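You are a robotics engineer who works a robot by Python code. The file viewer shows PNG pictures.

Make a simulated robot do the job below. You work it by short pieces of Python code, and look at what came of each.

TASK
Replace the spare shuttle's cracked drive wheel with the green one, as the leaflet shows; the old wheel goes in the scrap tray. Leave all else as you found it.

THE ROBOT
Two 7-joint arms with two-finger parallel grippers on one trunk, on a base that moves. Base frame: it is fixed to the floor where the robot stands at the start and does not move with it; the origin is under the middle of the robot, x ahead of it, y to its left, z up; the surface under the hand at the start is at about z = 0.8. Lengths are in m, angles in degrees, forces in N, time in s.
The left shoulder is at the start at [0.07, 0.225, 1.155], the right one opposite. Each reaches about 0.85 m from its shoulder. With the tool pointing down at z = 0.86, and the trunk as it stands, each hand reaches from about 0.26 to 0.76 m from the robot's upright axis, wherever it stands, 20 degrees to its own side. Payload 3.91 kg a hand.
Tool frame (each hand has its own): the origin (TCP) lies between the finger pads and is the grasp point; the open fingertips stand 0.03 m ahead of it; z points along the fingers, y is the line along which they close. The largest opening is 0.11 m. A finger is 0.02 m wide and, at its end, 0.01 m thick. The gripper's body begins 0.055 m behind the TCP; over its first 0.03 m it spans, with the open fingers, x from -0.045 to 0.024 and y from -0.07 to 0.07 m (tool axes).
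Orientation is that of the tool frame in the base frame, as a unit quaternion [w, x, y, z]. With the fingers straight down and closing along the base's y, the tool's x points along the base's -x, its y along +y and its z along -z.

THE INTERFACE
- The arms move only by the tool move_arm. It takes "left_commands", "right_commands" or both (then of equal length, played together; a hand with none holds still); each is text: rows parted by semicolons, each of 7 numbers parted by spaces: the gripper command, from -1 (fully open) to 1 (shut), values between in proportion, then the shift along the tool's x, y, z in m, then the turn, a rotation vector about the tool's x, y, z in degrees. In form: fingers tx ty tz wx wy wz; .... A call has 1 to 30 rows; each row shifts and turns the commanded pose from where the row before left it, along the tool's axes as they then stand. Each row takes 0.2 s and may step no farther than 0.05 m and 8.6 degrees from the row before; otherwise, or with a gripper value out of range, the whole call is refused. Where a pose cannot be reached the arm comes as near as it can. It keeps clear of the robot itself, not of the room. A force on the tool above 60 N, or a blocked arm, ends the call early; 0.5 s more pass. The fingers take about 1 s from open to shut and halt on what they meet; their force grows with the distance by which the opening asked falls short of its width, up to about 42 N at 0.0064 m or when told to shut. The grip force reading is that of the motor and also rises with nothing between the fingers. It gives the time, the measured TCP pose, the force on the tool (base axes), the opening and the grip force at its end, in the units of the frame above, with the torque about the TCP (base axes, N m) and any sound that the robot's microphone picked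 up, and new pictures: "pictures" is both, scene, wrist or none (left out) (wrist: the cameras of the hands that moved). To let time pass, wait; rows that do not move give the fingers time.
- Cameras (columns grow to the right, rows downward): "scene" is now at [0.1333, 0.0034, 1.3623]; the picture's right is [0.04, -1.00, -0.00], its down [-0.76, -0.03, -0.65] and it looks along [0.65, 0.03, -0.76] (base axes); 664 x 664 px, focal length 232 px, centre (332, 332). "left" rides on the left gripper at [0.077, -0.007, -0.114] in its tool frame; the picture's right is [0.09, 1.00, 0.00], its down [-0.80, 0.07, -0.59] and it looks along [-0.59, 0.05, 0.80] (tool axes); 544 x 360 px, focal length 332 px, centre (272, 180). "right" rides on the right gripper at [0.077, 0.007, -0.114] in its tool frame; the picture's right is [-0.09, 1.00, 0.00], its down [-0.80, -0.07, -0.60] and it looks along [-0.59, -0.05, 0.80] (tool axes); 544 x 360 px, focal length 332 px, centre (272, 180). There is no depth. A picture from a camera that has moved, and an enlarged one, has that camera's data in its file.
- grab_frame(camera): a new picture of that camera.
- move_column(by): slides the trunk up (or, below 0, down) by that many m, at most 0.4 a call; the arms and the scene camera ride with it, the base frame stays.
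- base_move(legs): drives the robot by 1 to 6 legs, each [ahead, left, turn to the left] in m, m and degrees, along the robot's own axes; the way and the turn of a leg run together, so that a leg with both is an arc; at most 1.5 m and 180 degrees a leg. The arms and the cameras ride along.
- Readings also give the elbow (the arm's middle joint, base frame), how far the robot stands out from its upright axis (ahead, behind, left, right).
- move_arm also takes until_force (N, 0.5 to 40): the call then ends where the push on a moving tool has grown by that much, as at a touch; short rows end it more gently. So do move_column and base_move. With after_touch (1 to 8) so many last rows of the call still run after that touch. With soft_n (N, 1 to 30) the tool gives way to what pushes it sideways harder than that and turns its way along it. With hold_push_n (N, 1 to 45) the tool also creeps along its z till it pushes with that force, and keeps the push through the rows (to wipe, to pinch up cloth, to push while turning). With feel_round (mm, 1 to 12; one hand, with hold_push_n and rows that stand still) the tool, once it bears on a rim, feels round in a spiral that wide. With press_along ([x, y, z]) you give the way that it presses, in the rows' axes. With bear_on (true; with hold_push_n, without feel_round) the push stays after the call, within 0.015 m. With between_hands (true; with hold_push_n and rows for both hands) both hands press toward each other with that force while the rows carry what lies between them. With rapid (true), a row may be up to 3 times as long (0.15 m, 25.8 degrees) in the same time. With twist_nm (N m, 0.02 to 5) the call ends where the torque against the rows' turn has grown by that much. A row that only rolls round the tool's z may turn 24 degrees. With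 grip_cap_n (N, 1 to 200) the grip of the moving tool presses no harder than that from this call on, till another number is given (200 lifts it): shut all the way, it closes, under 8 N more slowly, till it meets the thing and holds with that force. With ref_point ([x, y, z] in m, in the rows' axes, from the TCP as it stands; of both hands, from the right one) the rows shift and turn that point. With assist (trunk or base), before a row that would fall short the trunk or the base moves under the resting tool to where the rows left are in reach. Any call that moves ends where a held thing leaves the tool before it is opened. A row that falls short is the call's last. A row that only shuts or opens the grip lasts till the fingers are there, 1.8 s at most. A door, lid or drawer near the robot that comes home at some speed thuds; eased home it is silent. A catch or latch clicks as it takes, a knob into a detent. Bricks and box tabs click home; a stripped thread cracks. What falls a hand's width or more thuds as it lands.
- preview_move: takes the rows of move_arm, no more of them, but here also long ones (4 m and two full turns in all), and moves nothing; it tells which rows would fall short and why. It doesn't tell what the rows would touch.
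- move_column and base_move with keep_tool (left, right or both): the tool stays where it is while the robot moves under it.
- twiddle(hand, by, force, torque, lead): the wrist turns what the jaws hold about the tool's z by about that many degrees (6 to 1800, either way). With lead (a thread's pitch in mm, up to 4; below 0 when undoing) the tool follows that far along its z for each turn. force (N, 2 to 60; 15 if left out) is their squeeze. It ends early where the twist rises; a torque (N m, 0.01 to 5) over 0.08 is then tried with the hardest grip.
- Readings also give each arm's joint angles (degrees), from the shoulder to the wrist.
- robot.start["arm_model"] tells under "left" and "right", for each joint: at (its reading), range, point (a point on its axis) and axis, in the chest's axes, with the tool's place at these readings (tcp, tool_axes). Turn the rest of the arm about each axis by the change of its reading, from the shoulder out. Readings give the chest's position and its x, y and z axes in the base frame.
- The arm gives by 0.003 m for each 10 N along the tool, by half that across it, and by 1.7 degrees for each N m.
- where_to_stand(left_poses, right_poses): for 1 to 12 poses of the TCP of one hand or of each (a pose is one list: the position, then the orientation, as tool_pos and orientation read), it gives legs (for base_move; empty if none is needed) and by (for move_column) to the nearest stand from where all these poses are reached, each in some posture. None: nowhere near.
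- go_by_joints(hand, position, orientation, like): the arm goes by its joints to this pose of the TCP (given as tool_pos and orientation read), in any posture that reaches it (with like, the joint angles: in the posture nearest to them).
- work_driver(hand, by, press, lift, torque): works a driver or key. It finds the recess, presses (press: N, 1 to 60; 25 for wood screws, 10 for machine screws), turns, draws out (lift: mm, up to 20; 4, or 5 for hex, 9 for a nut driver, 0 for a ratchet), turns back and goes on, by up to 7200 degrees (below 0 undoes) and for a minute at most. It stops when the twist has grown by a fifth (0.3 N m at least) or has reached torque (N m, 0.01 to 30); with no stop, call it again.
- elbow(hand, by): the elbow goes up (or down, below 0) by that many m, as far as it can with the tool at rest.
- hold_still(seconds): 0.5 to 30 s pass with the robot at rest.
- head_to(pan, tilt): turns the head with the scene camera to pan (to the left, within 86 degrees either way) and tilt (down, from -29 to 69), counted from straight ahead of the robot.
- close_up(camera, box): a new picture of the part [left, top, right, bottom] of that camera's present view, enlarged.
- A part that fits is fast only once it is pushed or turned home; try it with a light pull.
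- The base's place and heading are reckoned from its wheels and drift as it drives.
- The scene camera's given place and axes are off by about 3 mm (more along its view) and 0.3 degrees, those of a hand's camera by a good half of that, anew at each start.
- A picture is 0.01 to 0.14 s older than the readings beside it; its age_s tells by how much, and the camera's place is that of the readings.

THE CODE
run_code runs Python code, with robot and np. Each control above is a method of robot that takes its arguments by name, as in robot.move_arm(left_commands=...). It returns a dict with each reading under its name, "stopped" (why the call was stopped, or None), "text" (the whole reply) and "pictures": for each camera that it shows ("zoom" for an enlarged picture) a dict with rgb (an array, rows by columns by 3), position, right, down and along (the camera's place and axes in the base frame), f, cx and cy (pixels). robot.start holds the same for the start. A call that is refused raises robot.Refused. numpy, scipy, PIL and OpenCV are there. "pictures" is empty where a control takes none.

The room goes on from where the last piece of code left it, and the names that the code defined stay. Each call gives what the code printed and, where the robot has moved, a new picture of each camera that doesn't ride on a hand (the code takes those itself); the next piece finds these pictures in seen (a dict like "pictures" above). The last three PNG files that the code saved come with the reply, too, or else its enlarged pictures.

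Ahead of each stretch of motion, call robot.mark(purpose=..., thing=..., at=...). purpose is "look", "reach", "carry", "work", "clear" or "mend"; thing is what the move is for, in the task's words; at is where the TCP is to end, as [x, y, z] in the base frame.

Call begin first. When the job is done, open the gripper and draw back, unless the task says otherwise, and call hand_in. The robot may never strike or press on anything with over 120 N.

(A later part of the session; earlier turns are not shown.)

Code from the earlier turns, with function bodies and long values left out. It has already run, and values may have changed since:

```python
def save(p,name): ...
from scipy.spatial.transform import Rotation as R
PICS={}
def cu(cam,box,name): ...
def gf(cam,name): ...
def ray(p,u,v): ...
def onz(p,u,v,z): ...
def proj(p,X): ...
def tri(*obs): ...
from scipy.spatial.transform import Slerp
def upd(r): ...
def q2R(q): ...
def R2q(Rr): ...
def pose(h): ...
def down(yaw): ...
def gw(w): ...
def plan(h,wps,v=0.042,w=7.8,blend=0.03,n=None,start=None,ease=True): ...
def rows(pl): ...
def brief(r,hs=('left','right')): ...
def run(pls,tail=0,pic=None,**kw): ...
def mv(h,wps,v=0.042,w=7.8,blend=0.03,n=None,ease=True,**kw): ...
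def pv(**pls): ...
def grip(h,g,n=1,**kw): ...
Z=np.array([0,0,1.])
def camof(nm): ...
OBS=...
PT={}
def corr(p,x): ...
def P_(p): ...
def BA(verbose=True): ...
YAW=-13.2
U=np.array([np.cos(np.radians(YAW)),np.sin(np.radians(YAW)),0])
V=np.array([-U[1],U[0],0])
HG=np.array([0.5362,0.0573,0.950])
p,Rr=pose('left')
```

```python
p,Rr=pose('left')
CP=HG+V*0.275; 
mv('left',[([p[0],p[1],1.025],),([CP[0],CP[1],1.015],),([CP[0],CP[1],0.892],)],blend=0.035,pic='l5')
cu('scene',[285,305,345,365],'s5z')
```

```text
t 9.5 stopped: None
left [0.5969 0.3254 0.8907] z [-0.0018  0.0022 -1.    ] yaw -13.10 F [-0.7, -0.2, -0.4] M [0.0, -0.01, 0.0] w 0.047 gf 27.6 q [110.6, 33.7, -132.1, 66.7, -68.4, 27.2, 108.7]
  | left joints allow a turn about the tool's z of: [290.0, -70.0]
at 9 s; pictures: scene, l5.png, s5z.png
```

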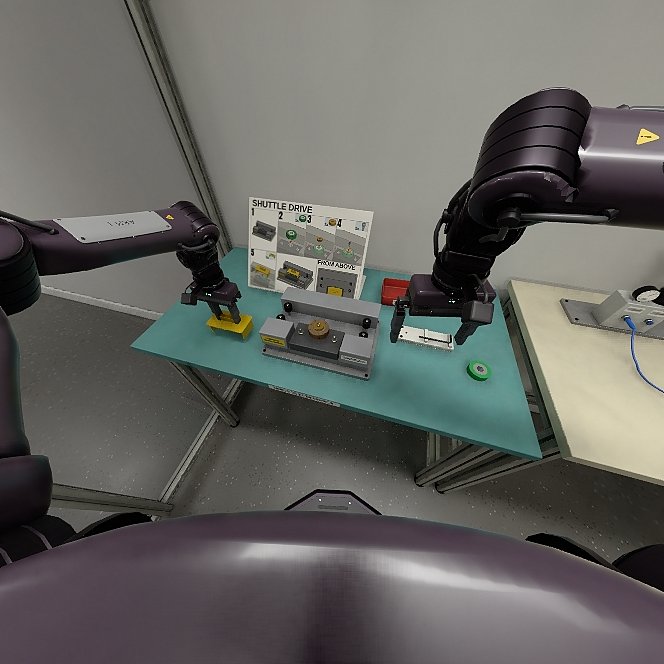

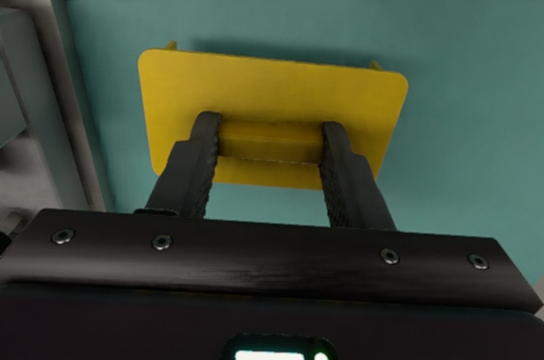

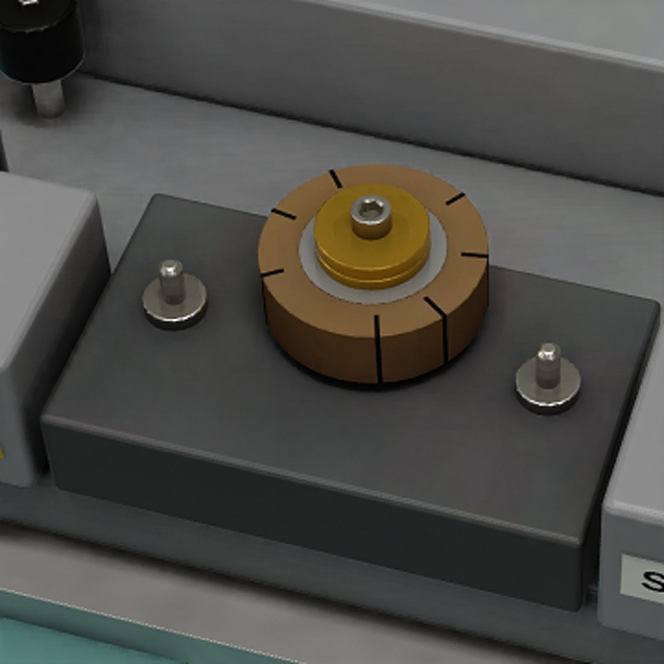

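```python
p,Rr=pose('left')
r=mv('left',[(p-Z*0.03,)],v=0.004,ease=False,until_force=3)
cu('scene',[200,295,260,355],'s6z')
```

```text
t 11.5 stopped: stopped in row 8 (left hand): the force on the tool changed by as much as was asked; the commanded pose now lies on the row's line, as far along as the tool got
left [0.5974 0.327  0.8695] z [-0.0018  0.0022 -1.    ] yaw -13.10 F [-0.6, -0.2, 0.3] M [0.0, -0.01, 0.02] w 0.047 gf 26.7 q [106.8, 34.6, -129.1, 65.7, -68.4, 24.2, 107.8]
  | left joints allow a turn about the tool's z of: [290.0, -70.0]
  | stopped in row 8 (left hand): the force on the tool changed by as much as was asked; the commanded pose now lies on the row's line, as far along as the tool got
at 11 s; pictures: scene, s6z.png
```

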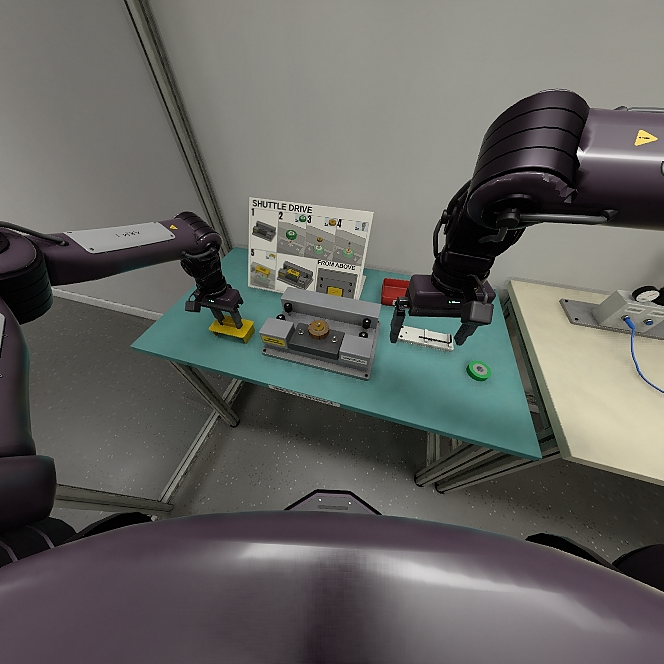

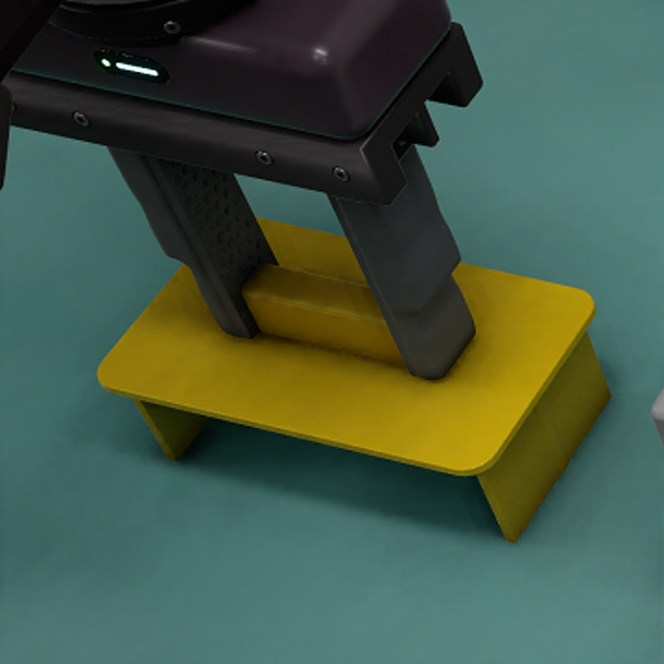

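```python
COV_PARK=pose('left')
robot.mark(purpose='clear',thing='yellow cover',at=[0.59,0.31,0.98])
grip('left',gw(0.064))
p,Rr=pose('left')
mv('left',[(p+Z*0.05,),([0.585,0.30,0.99],None,gw(0.05))],pic='l6')
zk=0.8245
for nm,q in dict(tip=(274,322),dot=(431,350),bend=(579,381),send=(575,305),b1a=(331,250),b1b=(361,255),b1c=(358,366),b1d=(325,360),b2a=(553,295),b2d=(556,410),b2c=(591,416)).items():
    X=onz('s_rack0',*q,zk if nm[0]!='b' or nm=='bend' else zk-0.0025); print(nm,X,'uv',(X-PT['ktip'])@U,(X-PT['ktip'])@V)
print('screw',onz('s5z',371,209,0.912), onz('s5z',371,209,0.905))
```

```text
t 12.8 stopped: None
left [0.5963 0.3254 0.8694] z [-0.004   0.0005 -1.    ] yaw -13.10 F [-0.2, -0.7, -0.2] M [0.0, -0.03, 0.0] w 0.0641 gf 0.1 q [106.8, 34.5, -129.0, 65.7, -68.5, 24.3, 108.0]
  | left joints allow a turn about the tool's z of: [290.0, -70.0]
t 14.4 stopped: None
left [0.5846 0.3    0.9903] z [-0.0002 -0.002  -1.    ] yaw -13.21 F [-0.8, 0.0, -0.1] M [-0.01, 0.04, 0.0] w 0.0499 gf 0.0 q [122.2, 32.9, -130.2, 71.4, -78.6, 31.7, 109.0]
  | left joints allow a turn about the tool's z of: [290.0, -60.0]
tip [ 0.5869 -0.2424  0.8245] uv 0.00040994465712560033 -0.00021804560578091454
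dot [ 0.5774 -0.2894  0.8245] uv 0.0018326908895451527 -0.048143293566875626
bend [ 0.5667 -0.3322  0.8245] uv 0.0012366674405330418 -0.09230460785193167
send [ 0.5978 -0.34    0.8245] uv 0.03328466009440211 -0.09278940536289451
b1a [ 0.6206 -0.2685  0.822 ] uv 0.03916394606304833 -0.017925533230705223
b1b [ 0.6188 -0.2778  0.822 ] uv 0.039528969738860116 -0.027430526318429627
b1c [ 0.572  -0.2662  0.822 ] uv -0.008653242945786314 -0.02681246876452614
b1d [ 0.574  -0.2564  0.822 ] uv -0.008930068148141158 -0.0167878803373783
b2a [ 0.6039 -0.3358  0.822 ] uv 0.03827511535938017 -0.08723151220104328
b2d [ 0.557  -0.3233  0.822 ] uv -0.01027877257247575 -0.08587499532837868
b2c [ 0.555  -0.3335  0.822 ] uv -0.009839961663702108 -0.09615736533831176
screw [0.5468 0.0541 0.912 ] [0.5532 0.0549 0.905 ]
at 14 s; pictures: scene, l6.png
```

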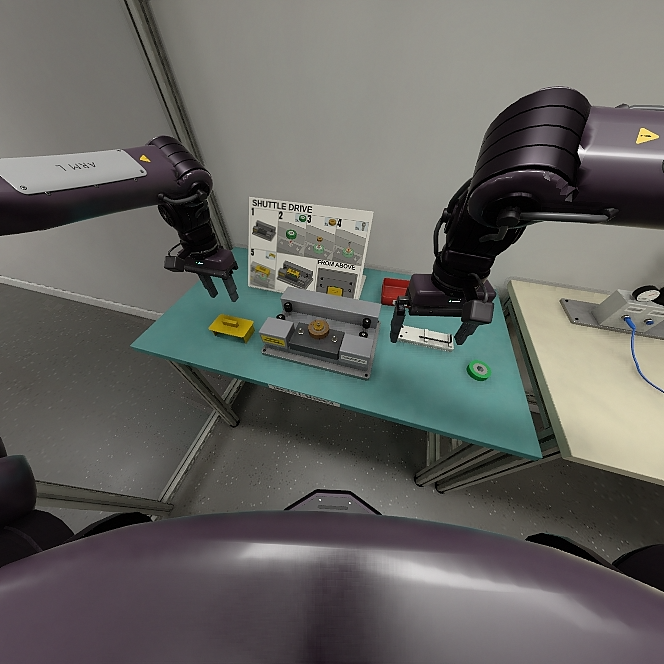

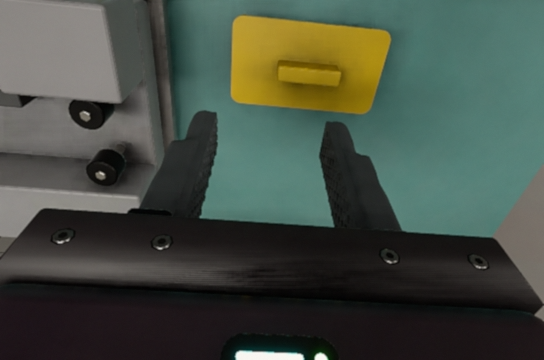

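```python
cu('left',[50,85,170,195],'l6a')
KG=np.array([0.5869,-0.2424,0.8245])-V*0.042+U*0.001
def horiz(dl):
    D=np.array([np.cos(np.radians(dl)),np.sin(np.radians(dl)),0]); return R.from_matrix(np.array([Z,np.cross(D,Z),D]).T)
for dl,HP in [(30,[0.50,-0.08,1.0]),(50,[0.50,-0.08,1.0]),(70,[0.50,-0.08,1.0]),(50,[0.54,-0.05,1.02])]:
    HP=np.array(HP); D=horiz(dl).apply([0,0,1])
    a=plan('right',[(KG+Z*0.08,down(77),0.5),(KG+Z*0.024,),(KG+Z*0.12,),(HP-D*0.024,horiz(dl))],v=0.1,w=15)
    b=plan('left',[(HP+Z*0.11,down(dl-90)),(HP+Z*0.047,)],v=0.1,w=15)
    b=[b[0]]*(len(a)-len(b))+b
    print(dl,HP); r=pv(left=b,right=a)
print(r.keys())
```

```text
30 [ 0.5  -0.08  1.  ]
18 rows: right hand would fall short: row 15 (row 15: joint 3 at its end (1 is at the shoulder); short by 0.015 m and 10.0 degrees; another posture of the arm reaches the last pose; with assist the robot looks for a place from which the rows are in reach)
50 [ 0.5  -0.08  1.  ]
19 rows: every row is in reach
70 [ 0.5  -0.08  1.  ]
20 rows: every row is in reach
50 [ 0.54 -0.05  1.02]
19 rows: left hand would fall short: row 18 (row 18: the arm would meet the robot's body; short by 0.007 m and 1.0 degrees; another posture of the arm reaches the last pose; with assist the robot looks for a place from which the rows are in reach)
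dict_keys(['stopped', 'text', 'left hand would fall short', 'pictures'])
at 14 s; pictures: scene, l6a.png
```

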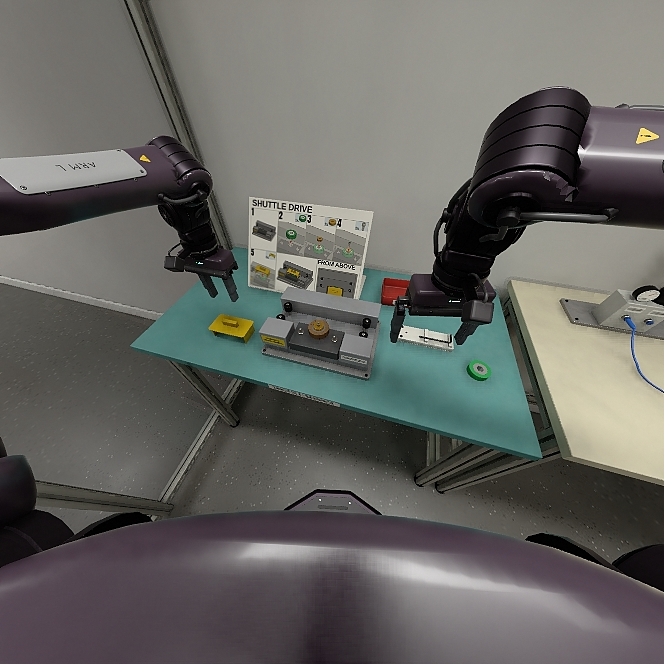

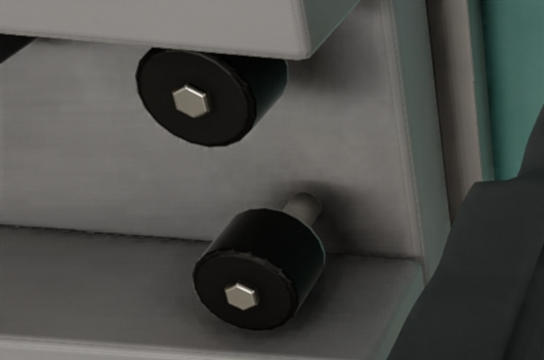

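```python
OBS+=[('l6a','LN',190.5,101.5),('l6a','LF',240.5,297.5)]
robot.mark(purpose='reach',thing='hex key',at=list(KG+Z*0.024))
mv('right',[(KG+Z*0.13-U*0.03,down(62),gw(0.04)),(KG+Z*0.075,down(76.8),gw(0.03))],blend=0.05,pic='r1')
cu('right',[172,0,372,200],'r1z')
cu('scene',[375,265,445,320],'s_tray1')
```

```text
t 18.6 stopped: None
right [ 0.5763 -0.2829  0.901 ] z [ 0.0016  0.0012 -1.    ] yaw 76.93 F [0.4, -0.3, 0.2] M [0.0, 0.02, 0.0] w 0.0298 gf 0.1 q [115.0, 34.4, -132.4, 77.8, -66.6, 25.4, 54.2]
  | right joints allow a turn about the tool's z of: [120.0, -230.0]
at 19 s; pictures: scene, r1.png, r1z.png, s_tray1.png
```

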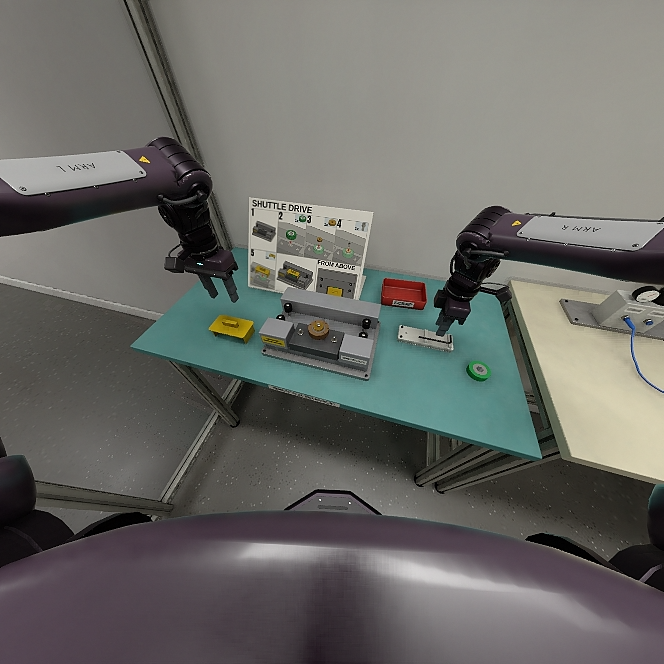

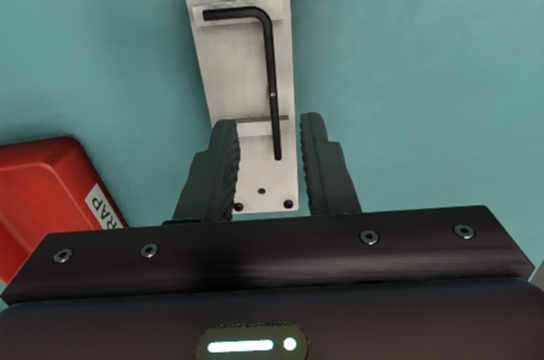

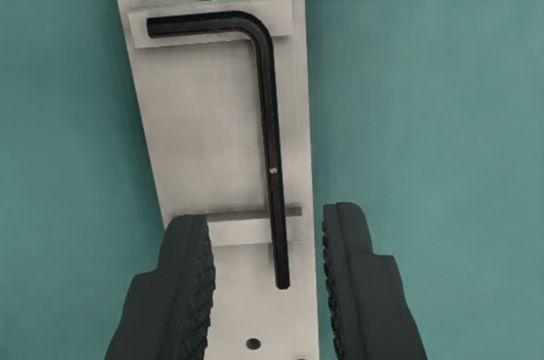

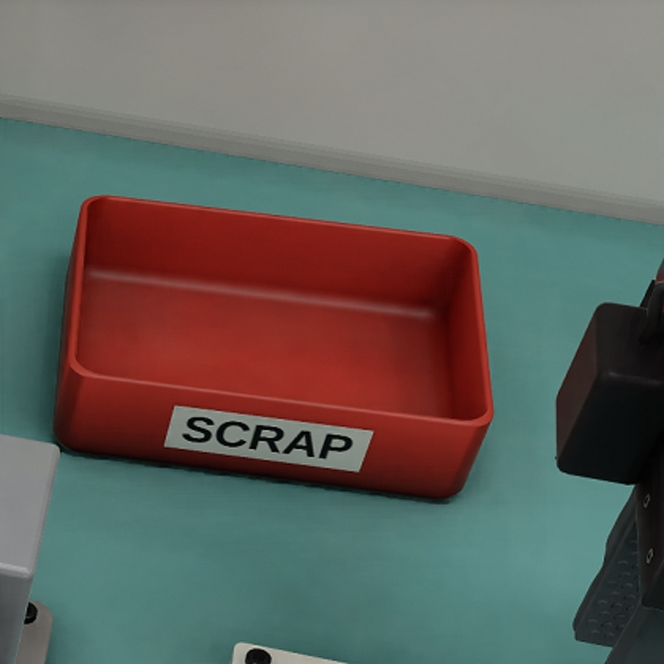

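```python
cu('right',[217,140,323,220],'r1a')
cu('right',[190,0,296,70],'r1b')
cu('right',[226,65,332,135],'r1c')
```

```text
at 19 s; pictures: r1a.png, r1b.png, r1c.png
```

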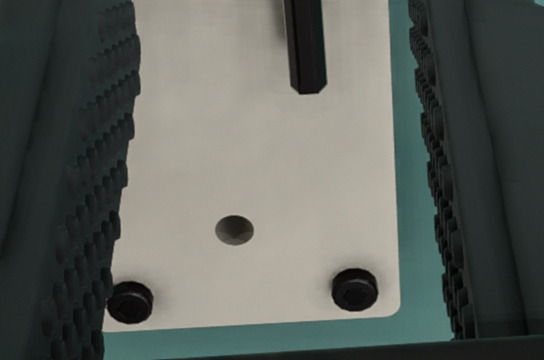

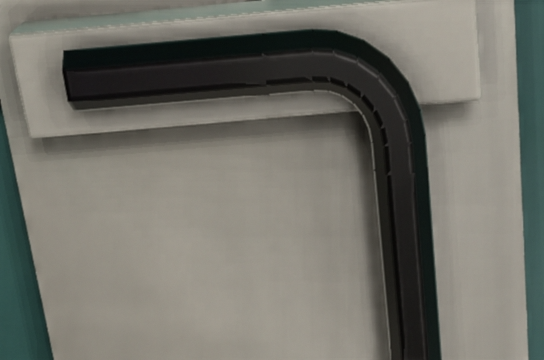

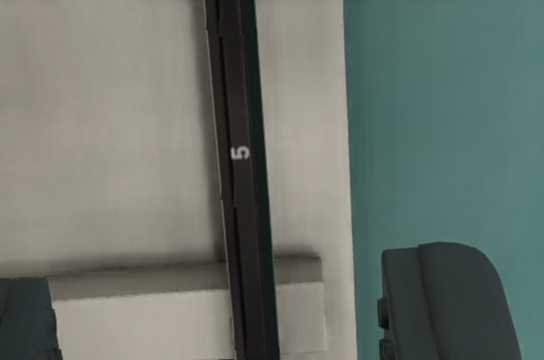

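```python
OBS+=[('r1a','hole',234.5,230.5),('r1a','rsN',356,293),('r1a','rsF',129,305),('r1a','ktip',309,87),('r1c','k5',240.5,152.5),('r_rack0','k5',184,180),('s_rack0','k5',431,348.5)]
BA()
zh=PT['hole'][2]
print('hole dia',np.linalg.norm(onz('r1a',215,230.5,zh)-onz('r1a',254,230.5,zh)))
zk=PT['k5'][2]-0.0025
for nm,(pc,u,v) in dict(tipc=('r1a',309,84),l1=('r1a',303,0),l2=('r1c',231,0),l3=('r1c',254,359),l4=('r1b',413,359),l5=('r1b',398,170),s1=('r1b',66,81),s2=('r1b',300,60)).items():
    X=onz(pc,u,v,zk); print(nm,X,'uv',(X-PT['ktip'])@U,(X-PT['ktip'])@V)
print('key width',np.linalg.norm(onz('r1c',218,160,zk)-onz('r1c',266,156,zk)))
for nm,(pc,u,v) in dict(b1=('r1c',324,283),b1b=('r1c',60,302)).items():
    X=onz(pc,u,v,zk-0.0025); print(nm,X,'uv',(X-PT['ktip'])@U,(X-PT['ktip'])@V)
```

```text
scene [ 0.9274 -1.0953 -1.    ] [0.0675 0.1419 0.1277]
left [-0.7694 -1.2224 -0.3382] [ 0.0738  0.1106 -0.1464]
right [ 2.1892 -0.349  -2.0702] [ 0.0013 -0.0119  0.0296]
LF [0.6397 0.1552 0.8913] +- [1.  1.1 1.9]
LN [0.5898 0.167  0.8909] +- [1.  1.  1.9]
RF [ 0.5851 -0.0784  0.8894] +- [0.8 0.7 1.9]
RN [ 0.5342 -0.0661  0.8894] +- [0.7 0.7 1.8]
bFR [ 0.6458 -0.1259  0.8215] +- [2.5 0.8 3.2]
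bNL [0.524  0.2146 0.8159] +- [1.1 1.5 2.4]
bNR [ 0.4545 -0.0772  0.8138] +- [1.1 0.8 2.6]
gw [ 0.4862 -0.3907  0.8137] +- [2.2 2.8 4.4]
hFR [0.5232 0.036  0.9356] +- [0.8 0.9 1.8]
hole [ 0.6086 -0.2094  0.8154] +- [0.6 0.7 2. ]
k5 [ 0.5745 -0.2861  0.8287] +- [0.7 0.8 2. ]
ktip [ 0.5855 -0.2403  0.8263] +- [0.7 0.7 2. ]
rsF [ 0.6313 -0.2005  0.8173] +- [0.7 0.7 2. ]
rsN [ 0.5923 -0.191   0.8175] +- [0.6 0.7 1.9]
rms 0.4433569180553238 [(('s_cov0', 'hFR'), array([-2.1, -0.4]))]
hole dia 0.006694460241237648
tipc [ 0.5854 -0.2407  0.8262] uv -1.3279634157609632e-05 -0.0004092383674018421
l1 [ 0.5819 -0.2548  0.8262] uv -0.00022642281909631144 -0.014951156140446389
l2 [ 0.5703 -0.3021  0.8262] uv -0.0006475851156480193 -0.06370297222666978
l3 [ 0.5816 -0.2587  0.8262] uv 0.0003844755221955902 -0.018810165830662445
l4 [ 0.5715 -0.2995  0.8262] uv -9.921469660630052e-05 -0.06089411947742195
l5 [ 0.5668 -0.3187  0.8262] uv -0.0002825862984903066 -0.08067476028498158
s1 [ 0.5961 -0.3372  0.8262] uv 0.03250578358723176 -0.0919683702656367
s2 [ 0.5729 -0.3317  0.8262] uv 0.00858620820736376 -0.09186168481797195
key width 0.005623867578014698
b1 [ 0.5705 -0.2648  0.8237] uv -0.009009421525925876 -0.027333473914863564
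b1b [ 0.6026 -0.2725  0.8237] uv 0.02399106808656733 -0.027496033831327198
at 19 s; pictures: none, as the robot has not moved
```

```python
KG=PT['ktip']-V*0.0415; KG[2]=0.8255
mv('right',[(KG+Z*0.045,down(76.8),gw(0.022)),(KG+Z*0.0235,)],v=0.022)
cu('right',[192,60,352,166],'r2a')
grip('right',1,grip_cap_n=200)
KEY_HOME=pose('right')
cu('right',[152,20,392,180],'r2b')
cu('scene',[400,305,460,365],'s7z')
```

```text
t 19.7 stopped: None
right [ 0.5759 -0.2819  0.8491] z [-0.0012  0.0016 -1.    ] yaw 77.09 F [0.2, 0.1, -0.7] M [-0.01, -0.02, -0.02] w 0.0219 gf 0.1 q [106.1, 35.3, -126.7, 75.0, -66.4, 19.3, 52.5]
  | right joints allow a turn about the tool's z of: [130.0, -230.0]
t 20.4 stopped: None
right [ 0.5757 -0.2817  0.8486] z [-0.0012  0.0016 -1.    ] yaw 76.68 F [-0.3, -0.3, -0.3] M [-0.01, -0.01, 0.0] w 0.0046 gf 42.0 q [106.0, 35.3, -126.7, 74.9, -66.5, 19.3, 52.8]
  | right joints allow a turn about the tool's z of: [130.0, -230.0]
at 20 s; pictures: scene, r2a.png, r2b.png, s7z.png
```

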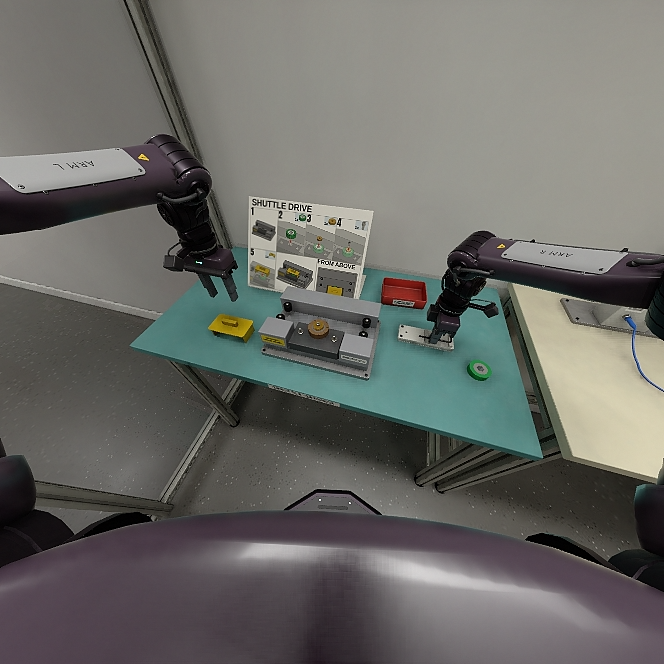

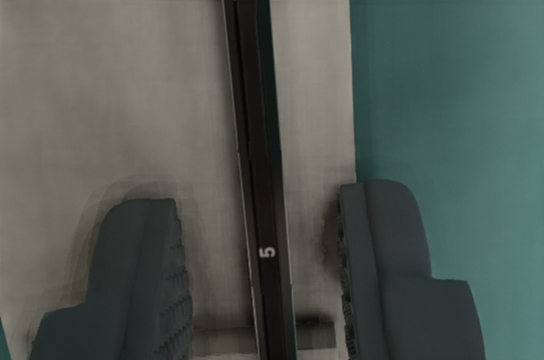

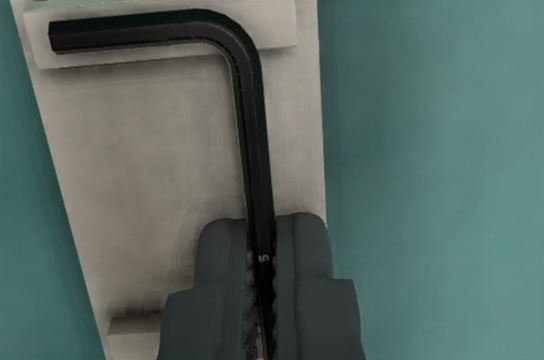

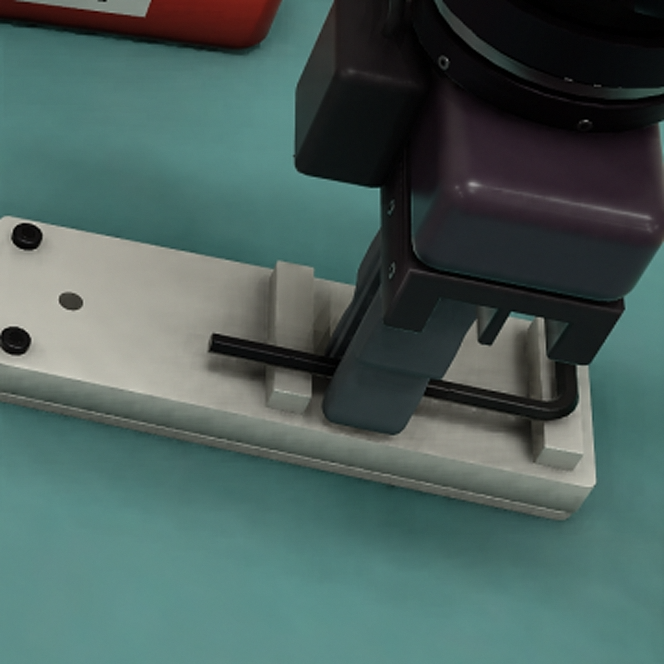

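```python
DL=62; HP=np.array([0.50,-0.06,1.0]); RH=horiz(DL); D=RH.apply([0,0,1])
p,Rr=pose('right')
mid=Slerp([0,1],R.concatenate([Rr,RH]))
a=plan('right',[(p+Z*0.05,),(np.array([0.555,-0.25,0.99]),mid(0.25)),(np.array([0.50,-0.16,1.005]),mid(0.7)),(HP-D*0.023,RH)],blend=0.04)
b=plan('left',[([0.56,0.20,1.09],down(-18),gw(0.04)),(HP+Z*0.115,down(DL-90),gw(0.03))],n=len(a)-1,blend=0.08)
r=pv(left=b,right=a)
b2=plan('left',[(HP+Z*0.045,)],start=b[-1])
r2=pv(left=b+b2[1:],right=a)
```

```text
25 rows: every row is in reach
27 rows: every row is in reach
at 20 s; pictures: scene
```

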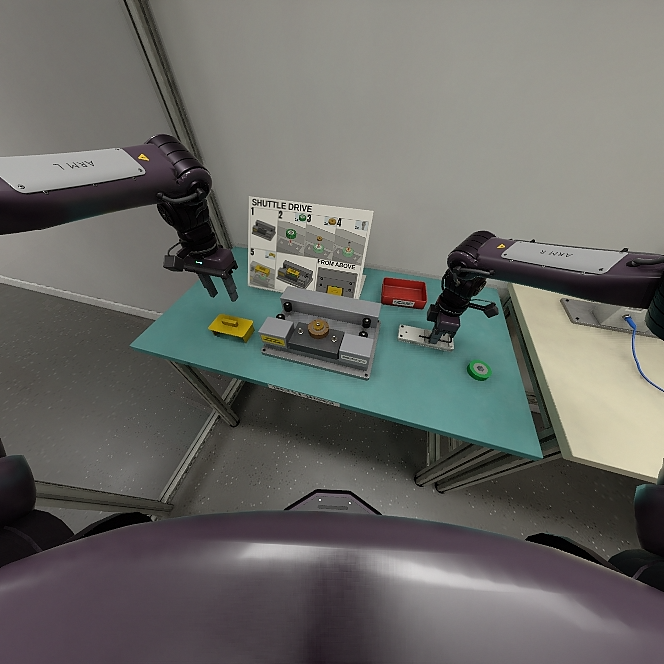

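```python
robot.mark(purpose='carry',thing='hex key',at=list(HP-D*0.023))
run({'left':b,'right':a},pic='h1')
PICS['h1_l']['cam']='left';PICS['h1_r']['cam']='right'
```

```text
t 27.0 stopped: None
left [ 0.5021 -0.0624  1.1132] z [-0.0044 -0.001  -1.    ] yaw -27.66 F [-0.1, 0.2, 0.6] M [0.0, -0.01, 0.04] w 0.0301 gf 0.0 q [139.2, -10.7, -124.2, 66.9, -71.4, 60.9, 134.7]
right [ 0.4897 -0.08    1.    ] z [0.4642 0.8858 0.    ] yaw -117.66 F [-0.2, -1.3, 0.2] M [-0.01, 0.0, 0.02] w 0.0046 gf 42.1 q [90.0, 69.1, -122.6, 120.6, 24.6, 14.2, -106.6]
  | left joints allow a turn about the tool's z of: [350.0, -40.0]
  | right joints allow a turn about the tool's z of: [280.0, -70.0]
at 27 s; pictures: scene, h1_l.png, h1_r.png
```

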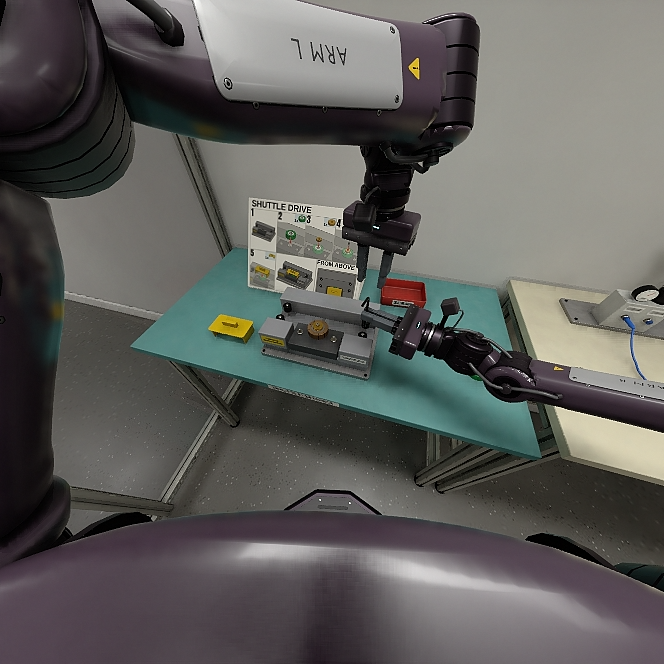

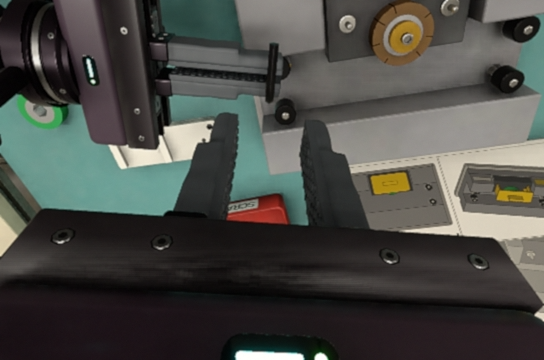

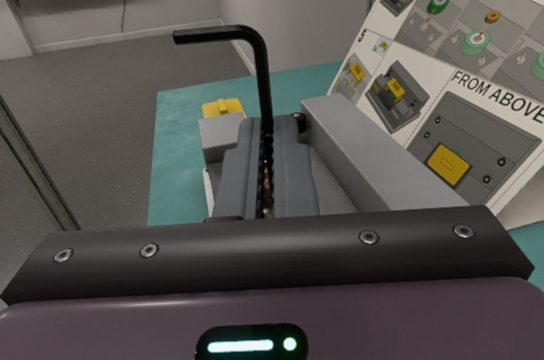

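```python
def cuh(cam,box,name):
    p=cu(cam,box,name); p['cam']=cam
    if cam!='scene': p['pose']=pose(cam)
    return p
cuh('left',[215,30,350,130],'l7a')
cuh('left',[330,0,466,90],'l7b')
cuh('left',[440,10,544,100],'l7c')
```

```text
at 27 s; pictures: l7a.png, l7b.png, l7c.png
```

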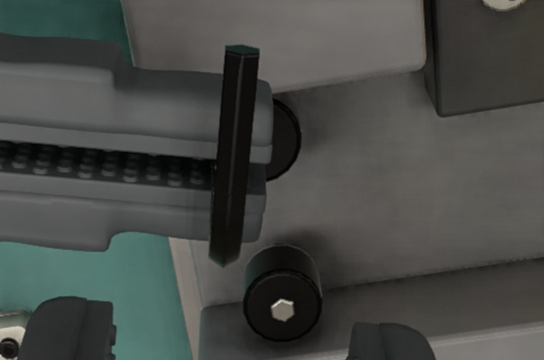

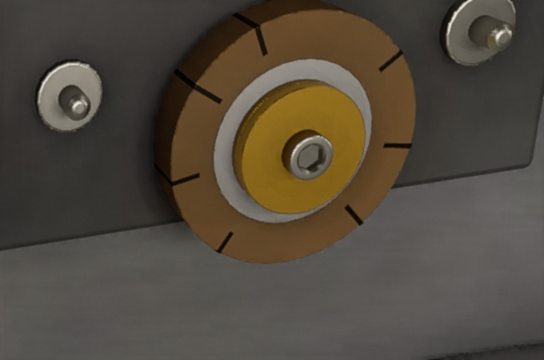

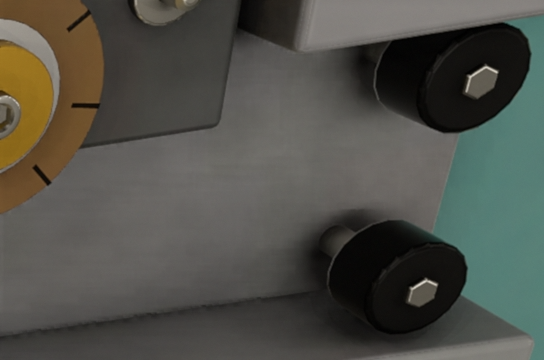

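```python
cuh('scene',[340,280,400,340],'s8z')
cuh('right',[152,20,392,180],'r3b')
```

```text
at 27 s; pictures: s8z.png, r3b.png
```

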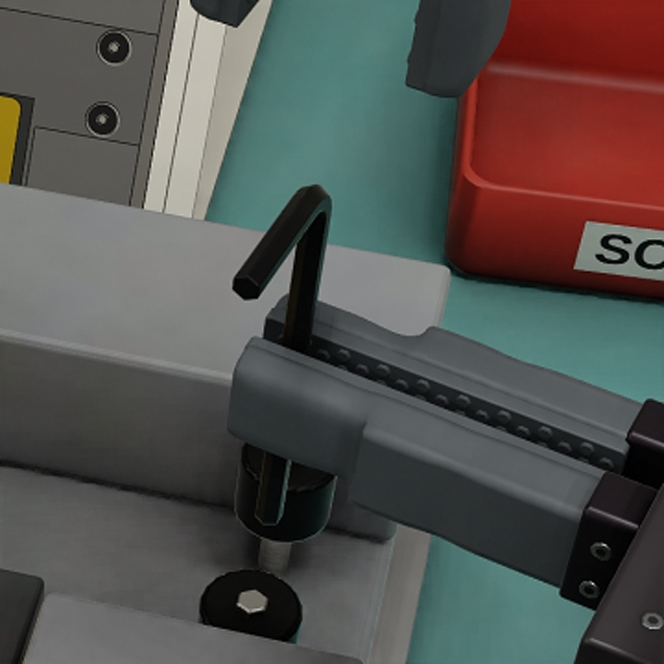

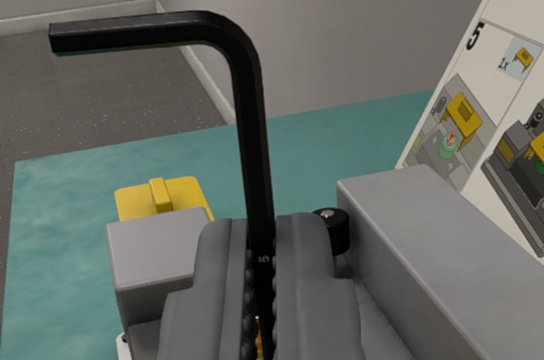

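```python
OBS+=[('l7a','RF',282,311),('l7c','LN',482.5,81.5),('l7c','LF',423,293),('s8z','RN',252,600),
('l7b','screw',311.5,157.5),('s5z','screw',371,209),('l7b','pinR',78.5,104.5),('s5z','pinR',548,351),('l7b','pinL',502,38),('s5z','pinL',170.5,268),
('l7a','kS',242,50),('s8z','kS',246,287),('r3b','kS',51,38),('r3b','LF',326,213)]
BA()
pr,Rr=pose('right'); pl_,Rl=pose('left')
print('short end in right tool',Rr.inv().apply(PT['kS']-pr),' in left tool',Rl.inv().apply(PT['kS']-pl_))
# key model in right tool frame from rack
ph,Rh=KEY_HOME
kt=Rh.inv().apply(np.r_[PT['ktip'][:2],PT['k5'][2]-0.0025]-ph); print('tip in right tool',kt)
print('proj tip',proj('s8z',pr+Rr.apply(kt)))
print('tip in left tool',Rl.inv().apply(pr+Rr.apply(kt)-pl_))
```

```text
scene [ 2.2477 -1.9449 -1.9802] [0.0171 0.0713 0.1008]
left [-0.8287 -0.7875 -1.3526] [ 0.0676  0.2794 -0.1434]
right [ 1.7092 -0.0953 -2.4881] [ 0.0144 -0.0048 -0.0063]
LF [0.6406 0.1552 0.8907] +- [0.6 0.7 0.9]
LN [0.5902 0.1674 0.8908] +- [0.6 0.7 0.9]
RF [ 0.5852 -0.0787  0.8898] +- [0.5 0.5 0.9]
RN [ 0.5342 -0.0664  0.8899] +- [0.5 0.5 0.9]
bFR [ 0.6462 -0.1261  0.8217] +- [2.5 0.7 2.8]
bNL [0.5237 0.2147 0.8166] +- [0.8 1.  1.7]
bNR [ 0.4545 -0.0776  0.8143] +- [1.  0.6 2. ]
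gw [ 0.4864 -0.391   0.8143] +- [2.1 2.6 4. ]
hFR [0.5231 0.0358 0.9361] +- [0.6 0.6 1. ]
hole [ 0.6089 -0.2096  0.8157] +- [0.5 0.6 1. ]
k5 [ 0.5748 -0.2864  0.8291] +- [0.5 0.7 1.1]
kS [ 0.4719 -0.0467  1.0507] +- [0.6 0.6 0.9]
ktip [ 0.5858 -0.2406  0.8267] +- [0.5 0.7 1. ]
pinL [0.5447 0.1045 0.8909] +- [0.9 1.  2.2]
pinR [0.521  0.0108 0.8922] +- [0.8 0.7 2.2]
rsF [ 0.6316 -0.2008  0.8175] +- [0.6 0.6 1. ]
rsN [ 0.5926 -0.1913  0.8177] +- [0.5 0.6 0.9]
screw [0.5466 0.0542 0.9124] +- [1.  0.8 2.2]
rms 0.41704499808821943 [(('s_cov0', 'hFR'), array([-2.3, -0.2]))]
short end in right tool [ 0.0507 -0.0312  0.0212]  in left tool [0.0338 0.0001 0.0626]
tip in right tool [-0.0423 -0.0004  0.0221]
proj tip [263.3448 520.2954]
tip in left tool [0.0026 0.0012 0.1555]
at 27 s; pictures: none, as the robot has not moved
```

```python
LG=np.array([0.5000,-0.0615,1.046])
robot.mark(purpose='reach',thing='hex key',at=list(LG))
mv('left',[(LG+Z*0.04,down(-27.66),gw(0.024)),(LG,None,gw(0.02))],v=0.025)
cuh('left',[172,70,372,202],'l8a')
cuh('right',[152,0,392,160],'r4b')
cuh('scene',[340,280,400,340],'s9z')
```

```text
t 28.4 stopped: None
left [ 0.5002 -0.06    1.0469] z [-0.0024  0.0068 -1.    ] yaw -27.77 F [0.0, -0.3, 0.4] M [-0.01, -0.03, 0.0] w 0.0199 gf 0.1 q [132.2, -7.0, -121.1, 74.7, -66.5, 49.5, 142.5]
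  | left joints allow a turn about the tool's z of: [120.0, -40.0]
at 28 s; pictures: scene, l8a.png, r4b.png, s9z.png
```

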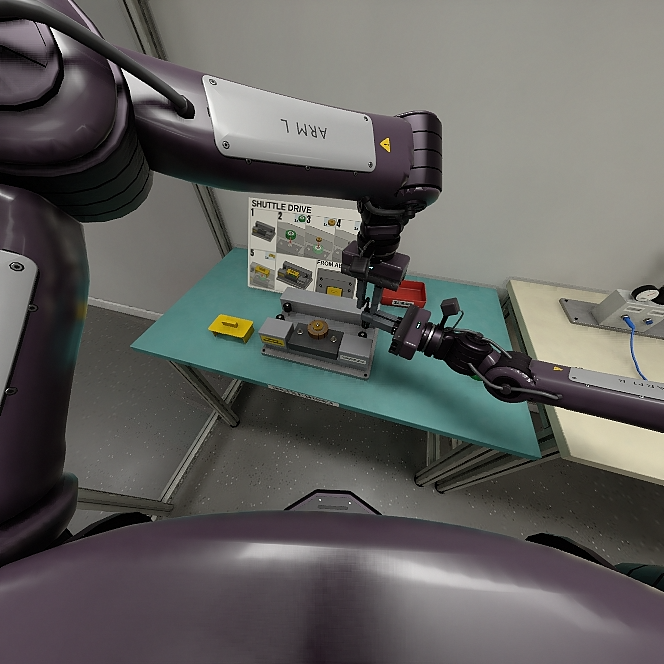

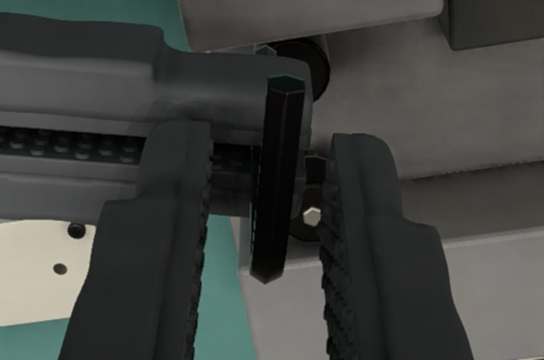

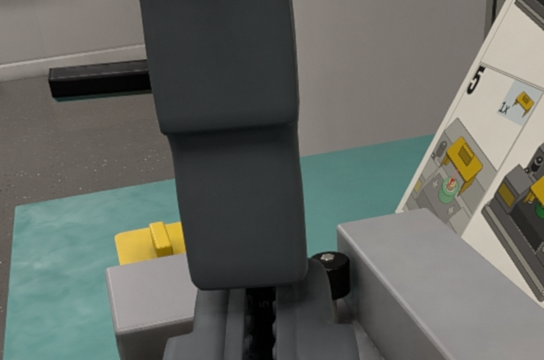

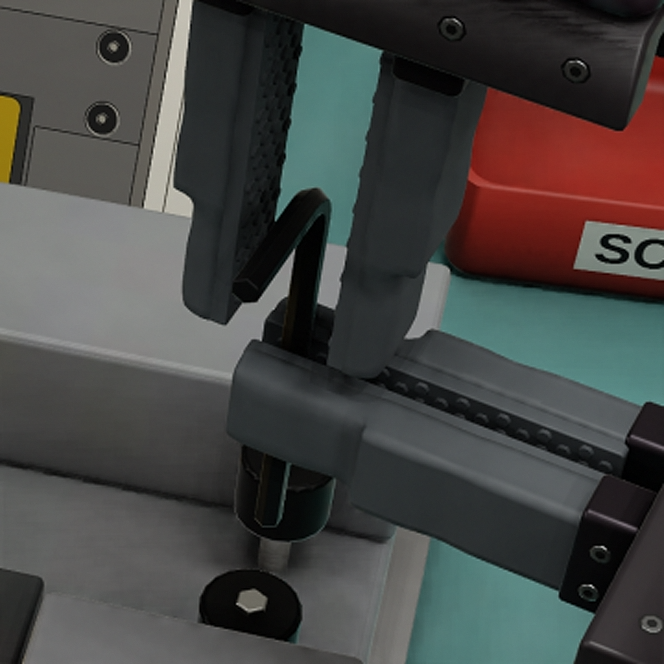

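```python
r=grip('left',1,grip_cap_n=200); brief(r,['right'])
HAND_L=pose('left'); HAND_R=pose('right')
cuh('left',[172,70,372,202],'l9a')
cuh('scene',[340,280,400,340],'s10z')
```

```text
t 29.2 stopped: None
left [ 0.499  -0.0609  1.0474] z [ 0.0077  0.0063 -0.9999] yaw -27.65 F [-0.1, -0.1, 0.6] M [-0.03, 0.01, 0.0] w 0.0044 gf 42.1 q [132.3, -6.7, -120.8, 75.2, -66.5, 48.8, 142.8]
  | left joints allow a turn about the tool's z of: [120.0, -40.0]
t 29.2 stopped: None
right [ 0.49   -0.0799  0.9986] z [0.4659 0.8848 0.0019] yaw -117.77 F [-0.8, 0.3, -1.0] M [0.1, -0.02, 0.03] w 0.0046 gf 41.4 q [89.9, 69.0, -122.6, 120.5, 24.9, 14.3, -106.7]
  | left joints allow a turn about the tool's z of: [120.0, -40.0]
at 29 s; pictures: scene, l9a.png, s10z.png
```

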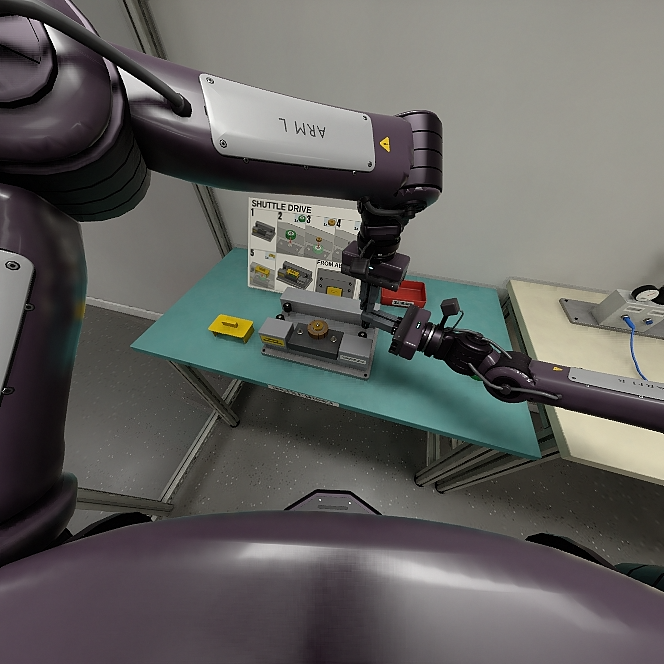

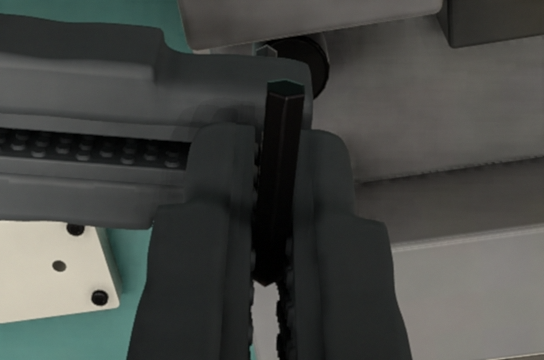

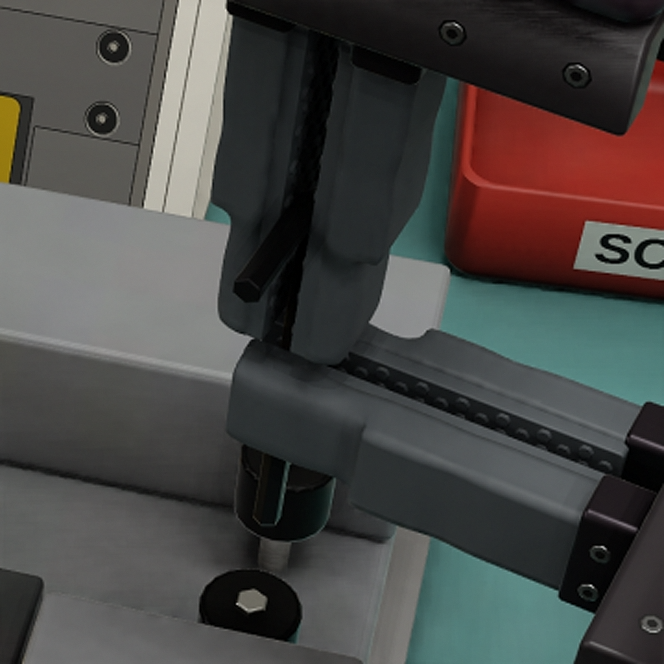

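```python
p,Rr=pose('right')
robot.mark(purpose='clear',thing='hex key',at=list(p-D*0.05))
grip('right',gw(0.02))
mv('right',[(p-D*0.05,None,gw(0.06))],v=0.025,pic='r5')
PICS['r5']['cam']='right'
gf('left','l10');PICS['l10']['pose']=pose('left')
cuh('scene',[340,280,400,340],'s11z')
```

```text
t 30.0 stopped: None
right [ 0.4902 -0.0799  0.9988] z [0.4669 0.8843 0.0027] yaw -117.84 F [0.0, -1.2, 0.0] M [-0.02, -0.01, 0.01] w 0.0204 gf 0.1 q [89.8, 69.0, -122.6, 120.5, 24.9, 14.3, -106.6]
  | right joints allow a turn about the tool's z of: [280.0, -70.0]
t 31.1 stopped: None
right [ 0.4664 -0.124   1.0004] z [0.4676 0.8839 0.0029] yaw -117.88 F [-0.3, 0.5, -0.7] M [0.01, 0.01, -0.03] w 0.06 gf 0.0 q [90.6, 79.7, -123.6, 124.1, 21.4, 21.3, -108.9]
  | right joints allow a turn about the tool's z of: [280.0, -60.0]
at 31 s; pictures: scene, r5.png, l10.png, s11z.png
```

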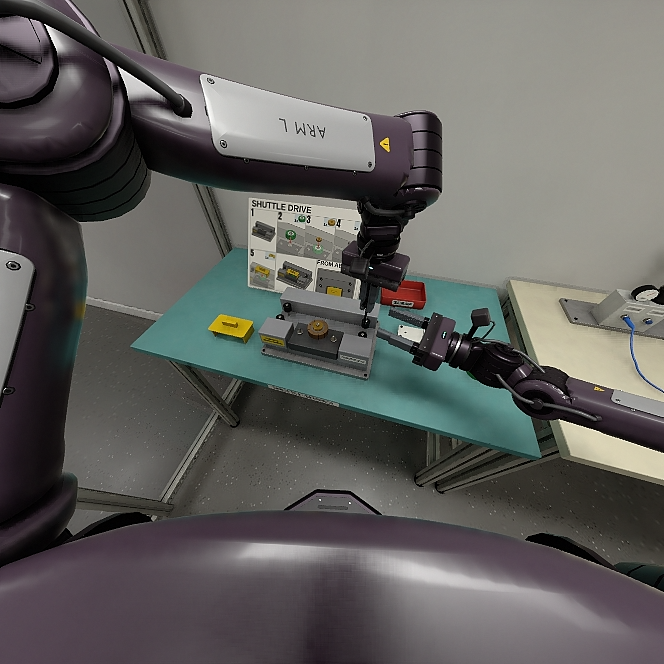

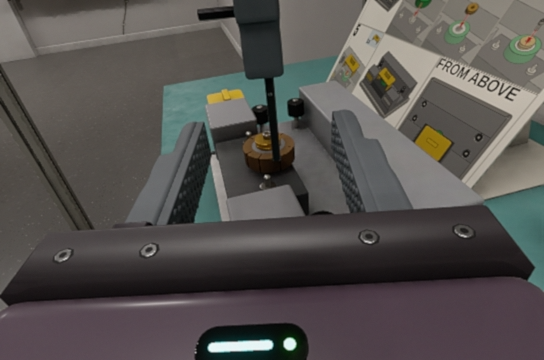

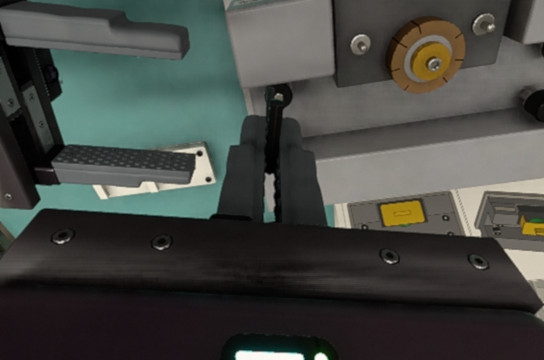

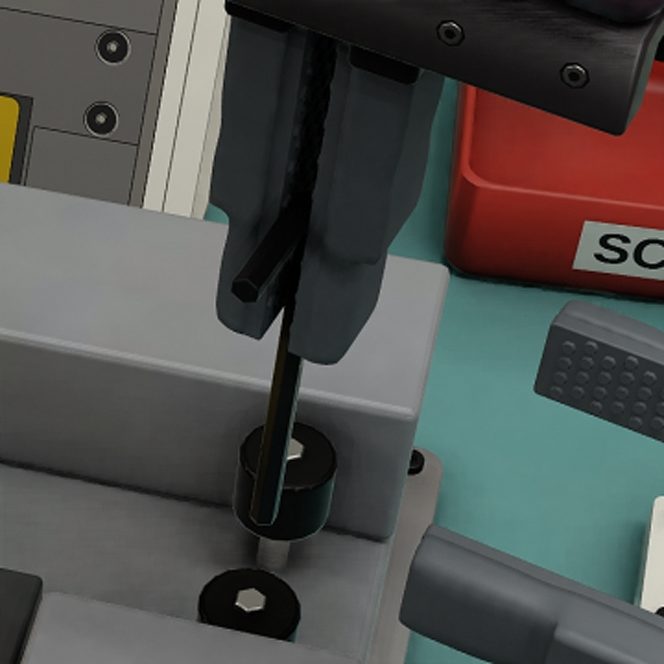

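```python
cuh('right',[205,90,335,176],'r5a')
cuh('left',[385,25,476,85],'l10a')
cuh('left',[230,70,321,130],'l10b')
```

```text
at 31 s; pictures: r5a.png, l10a.png, l10b.png
```

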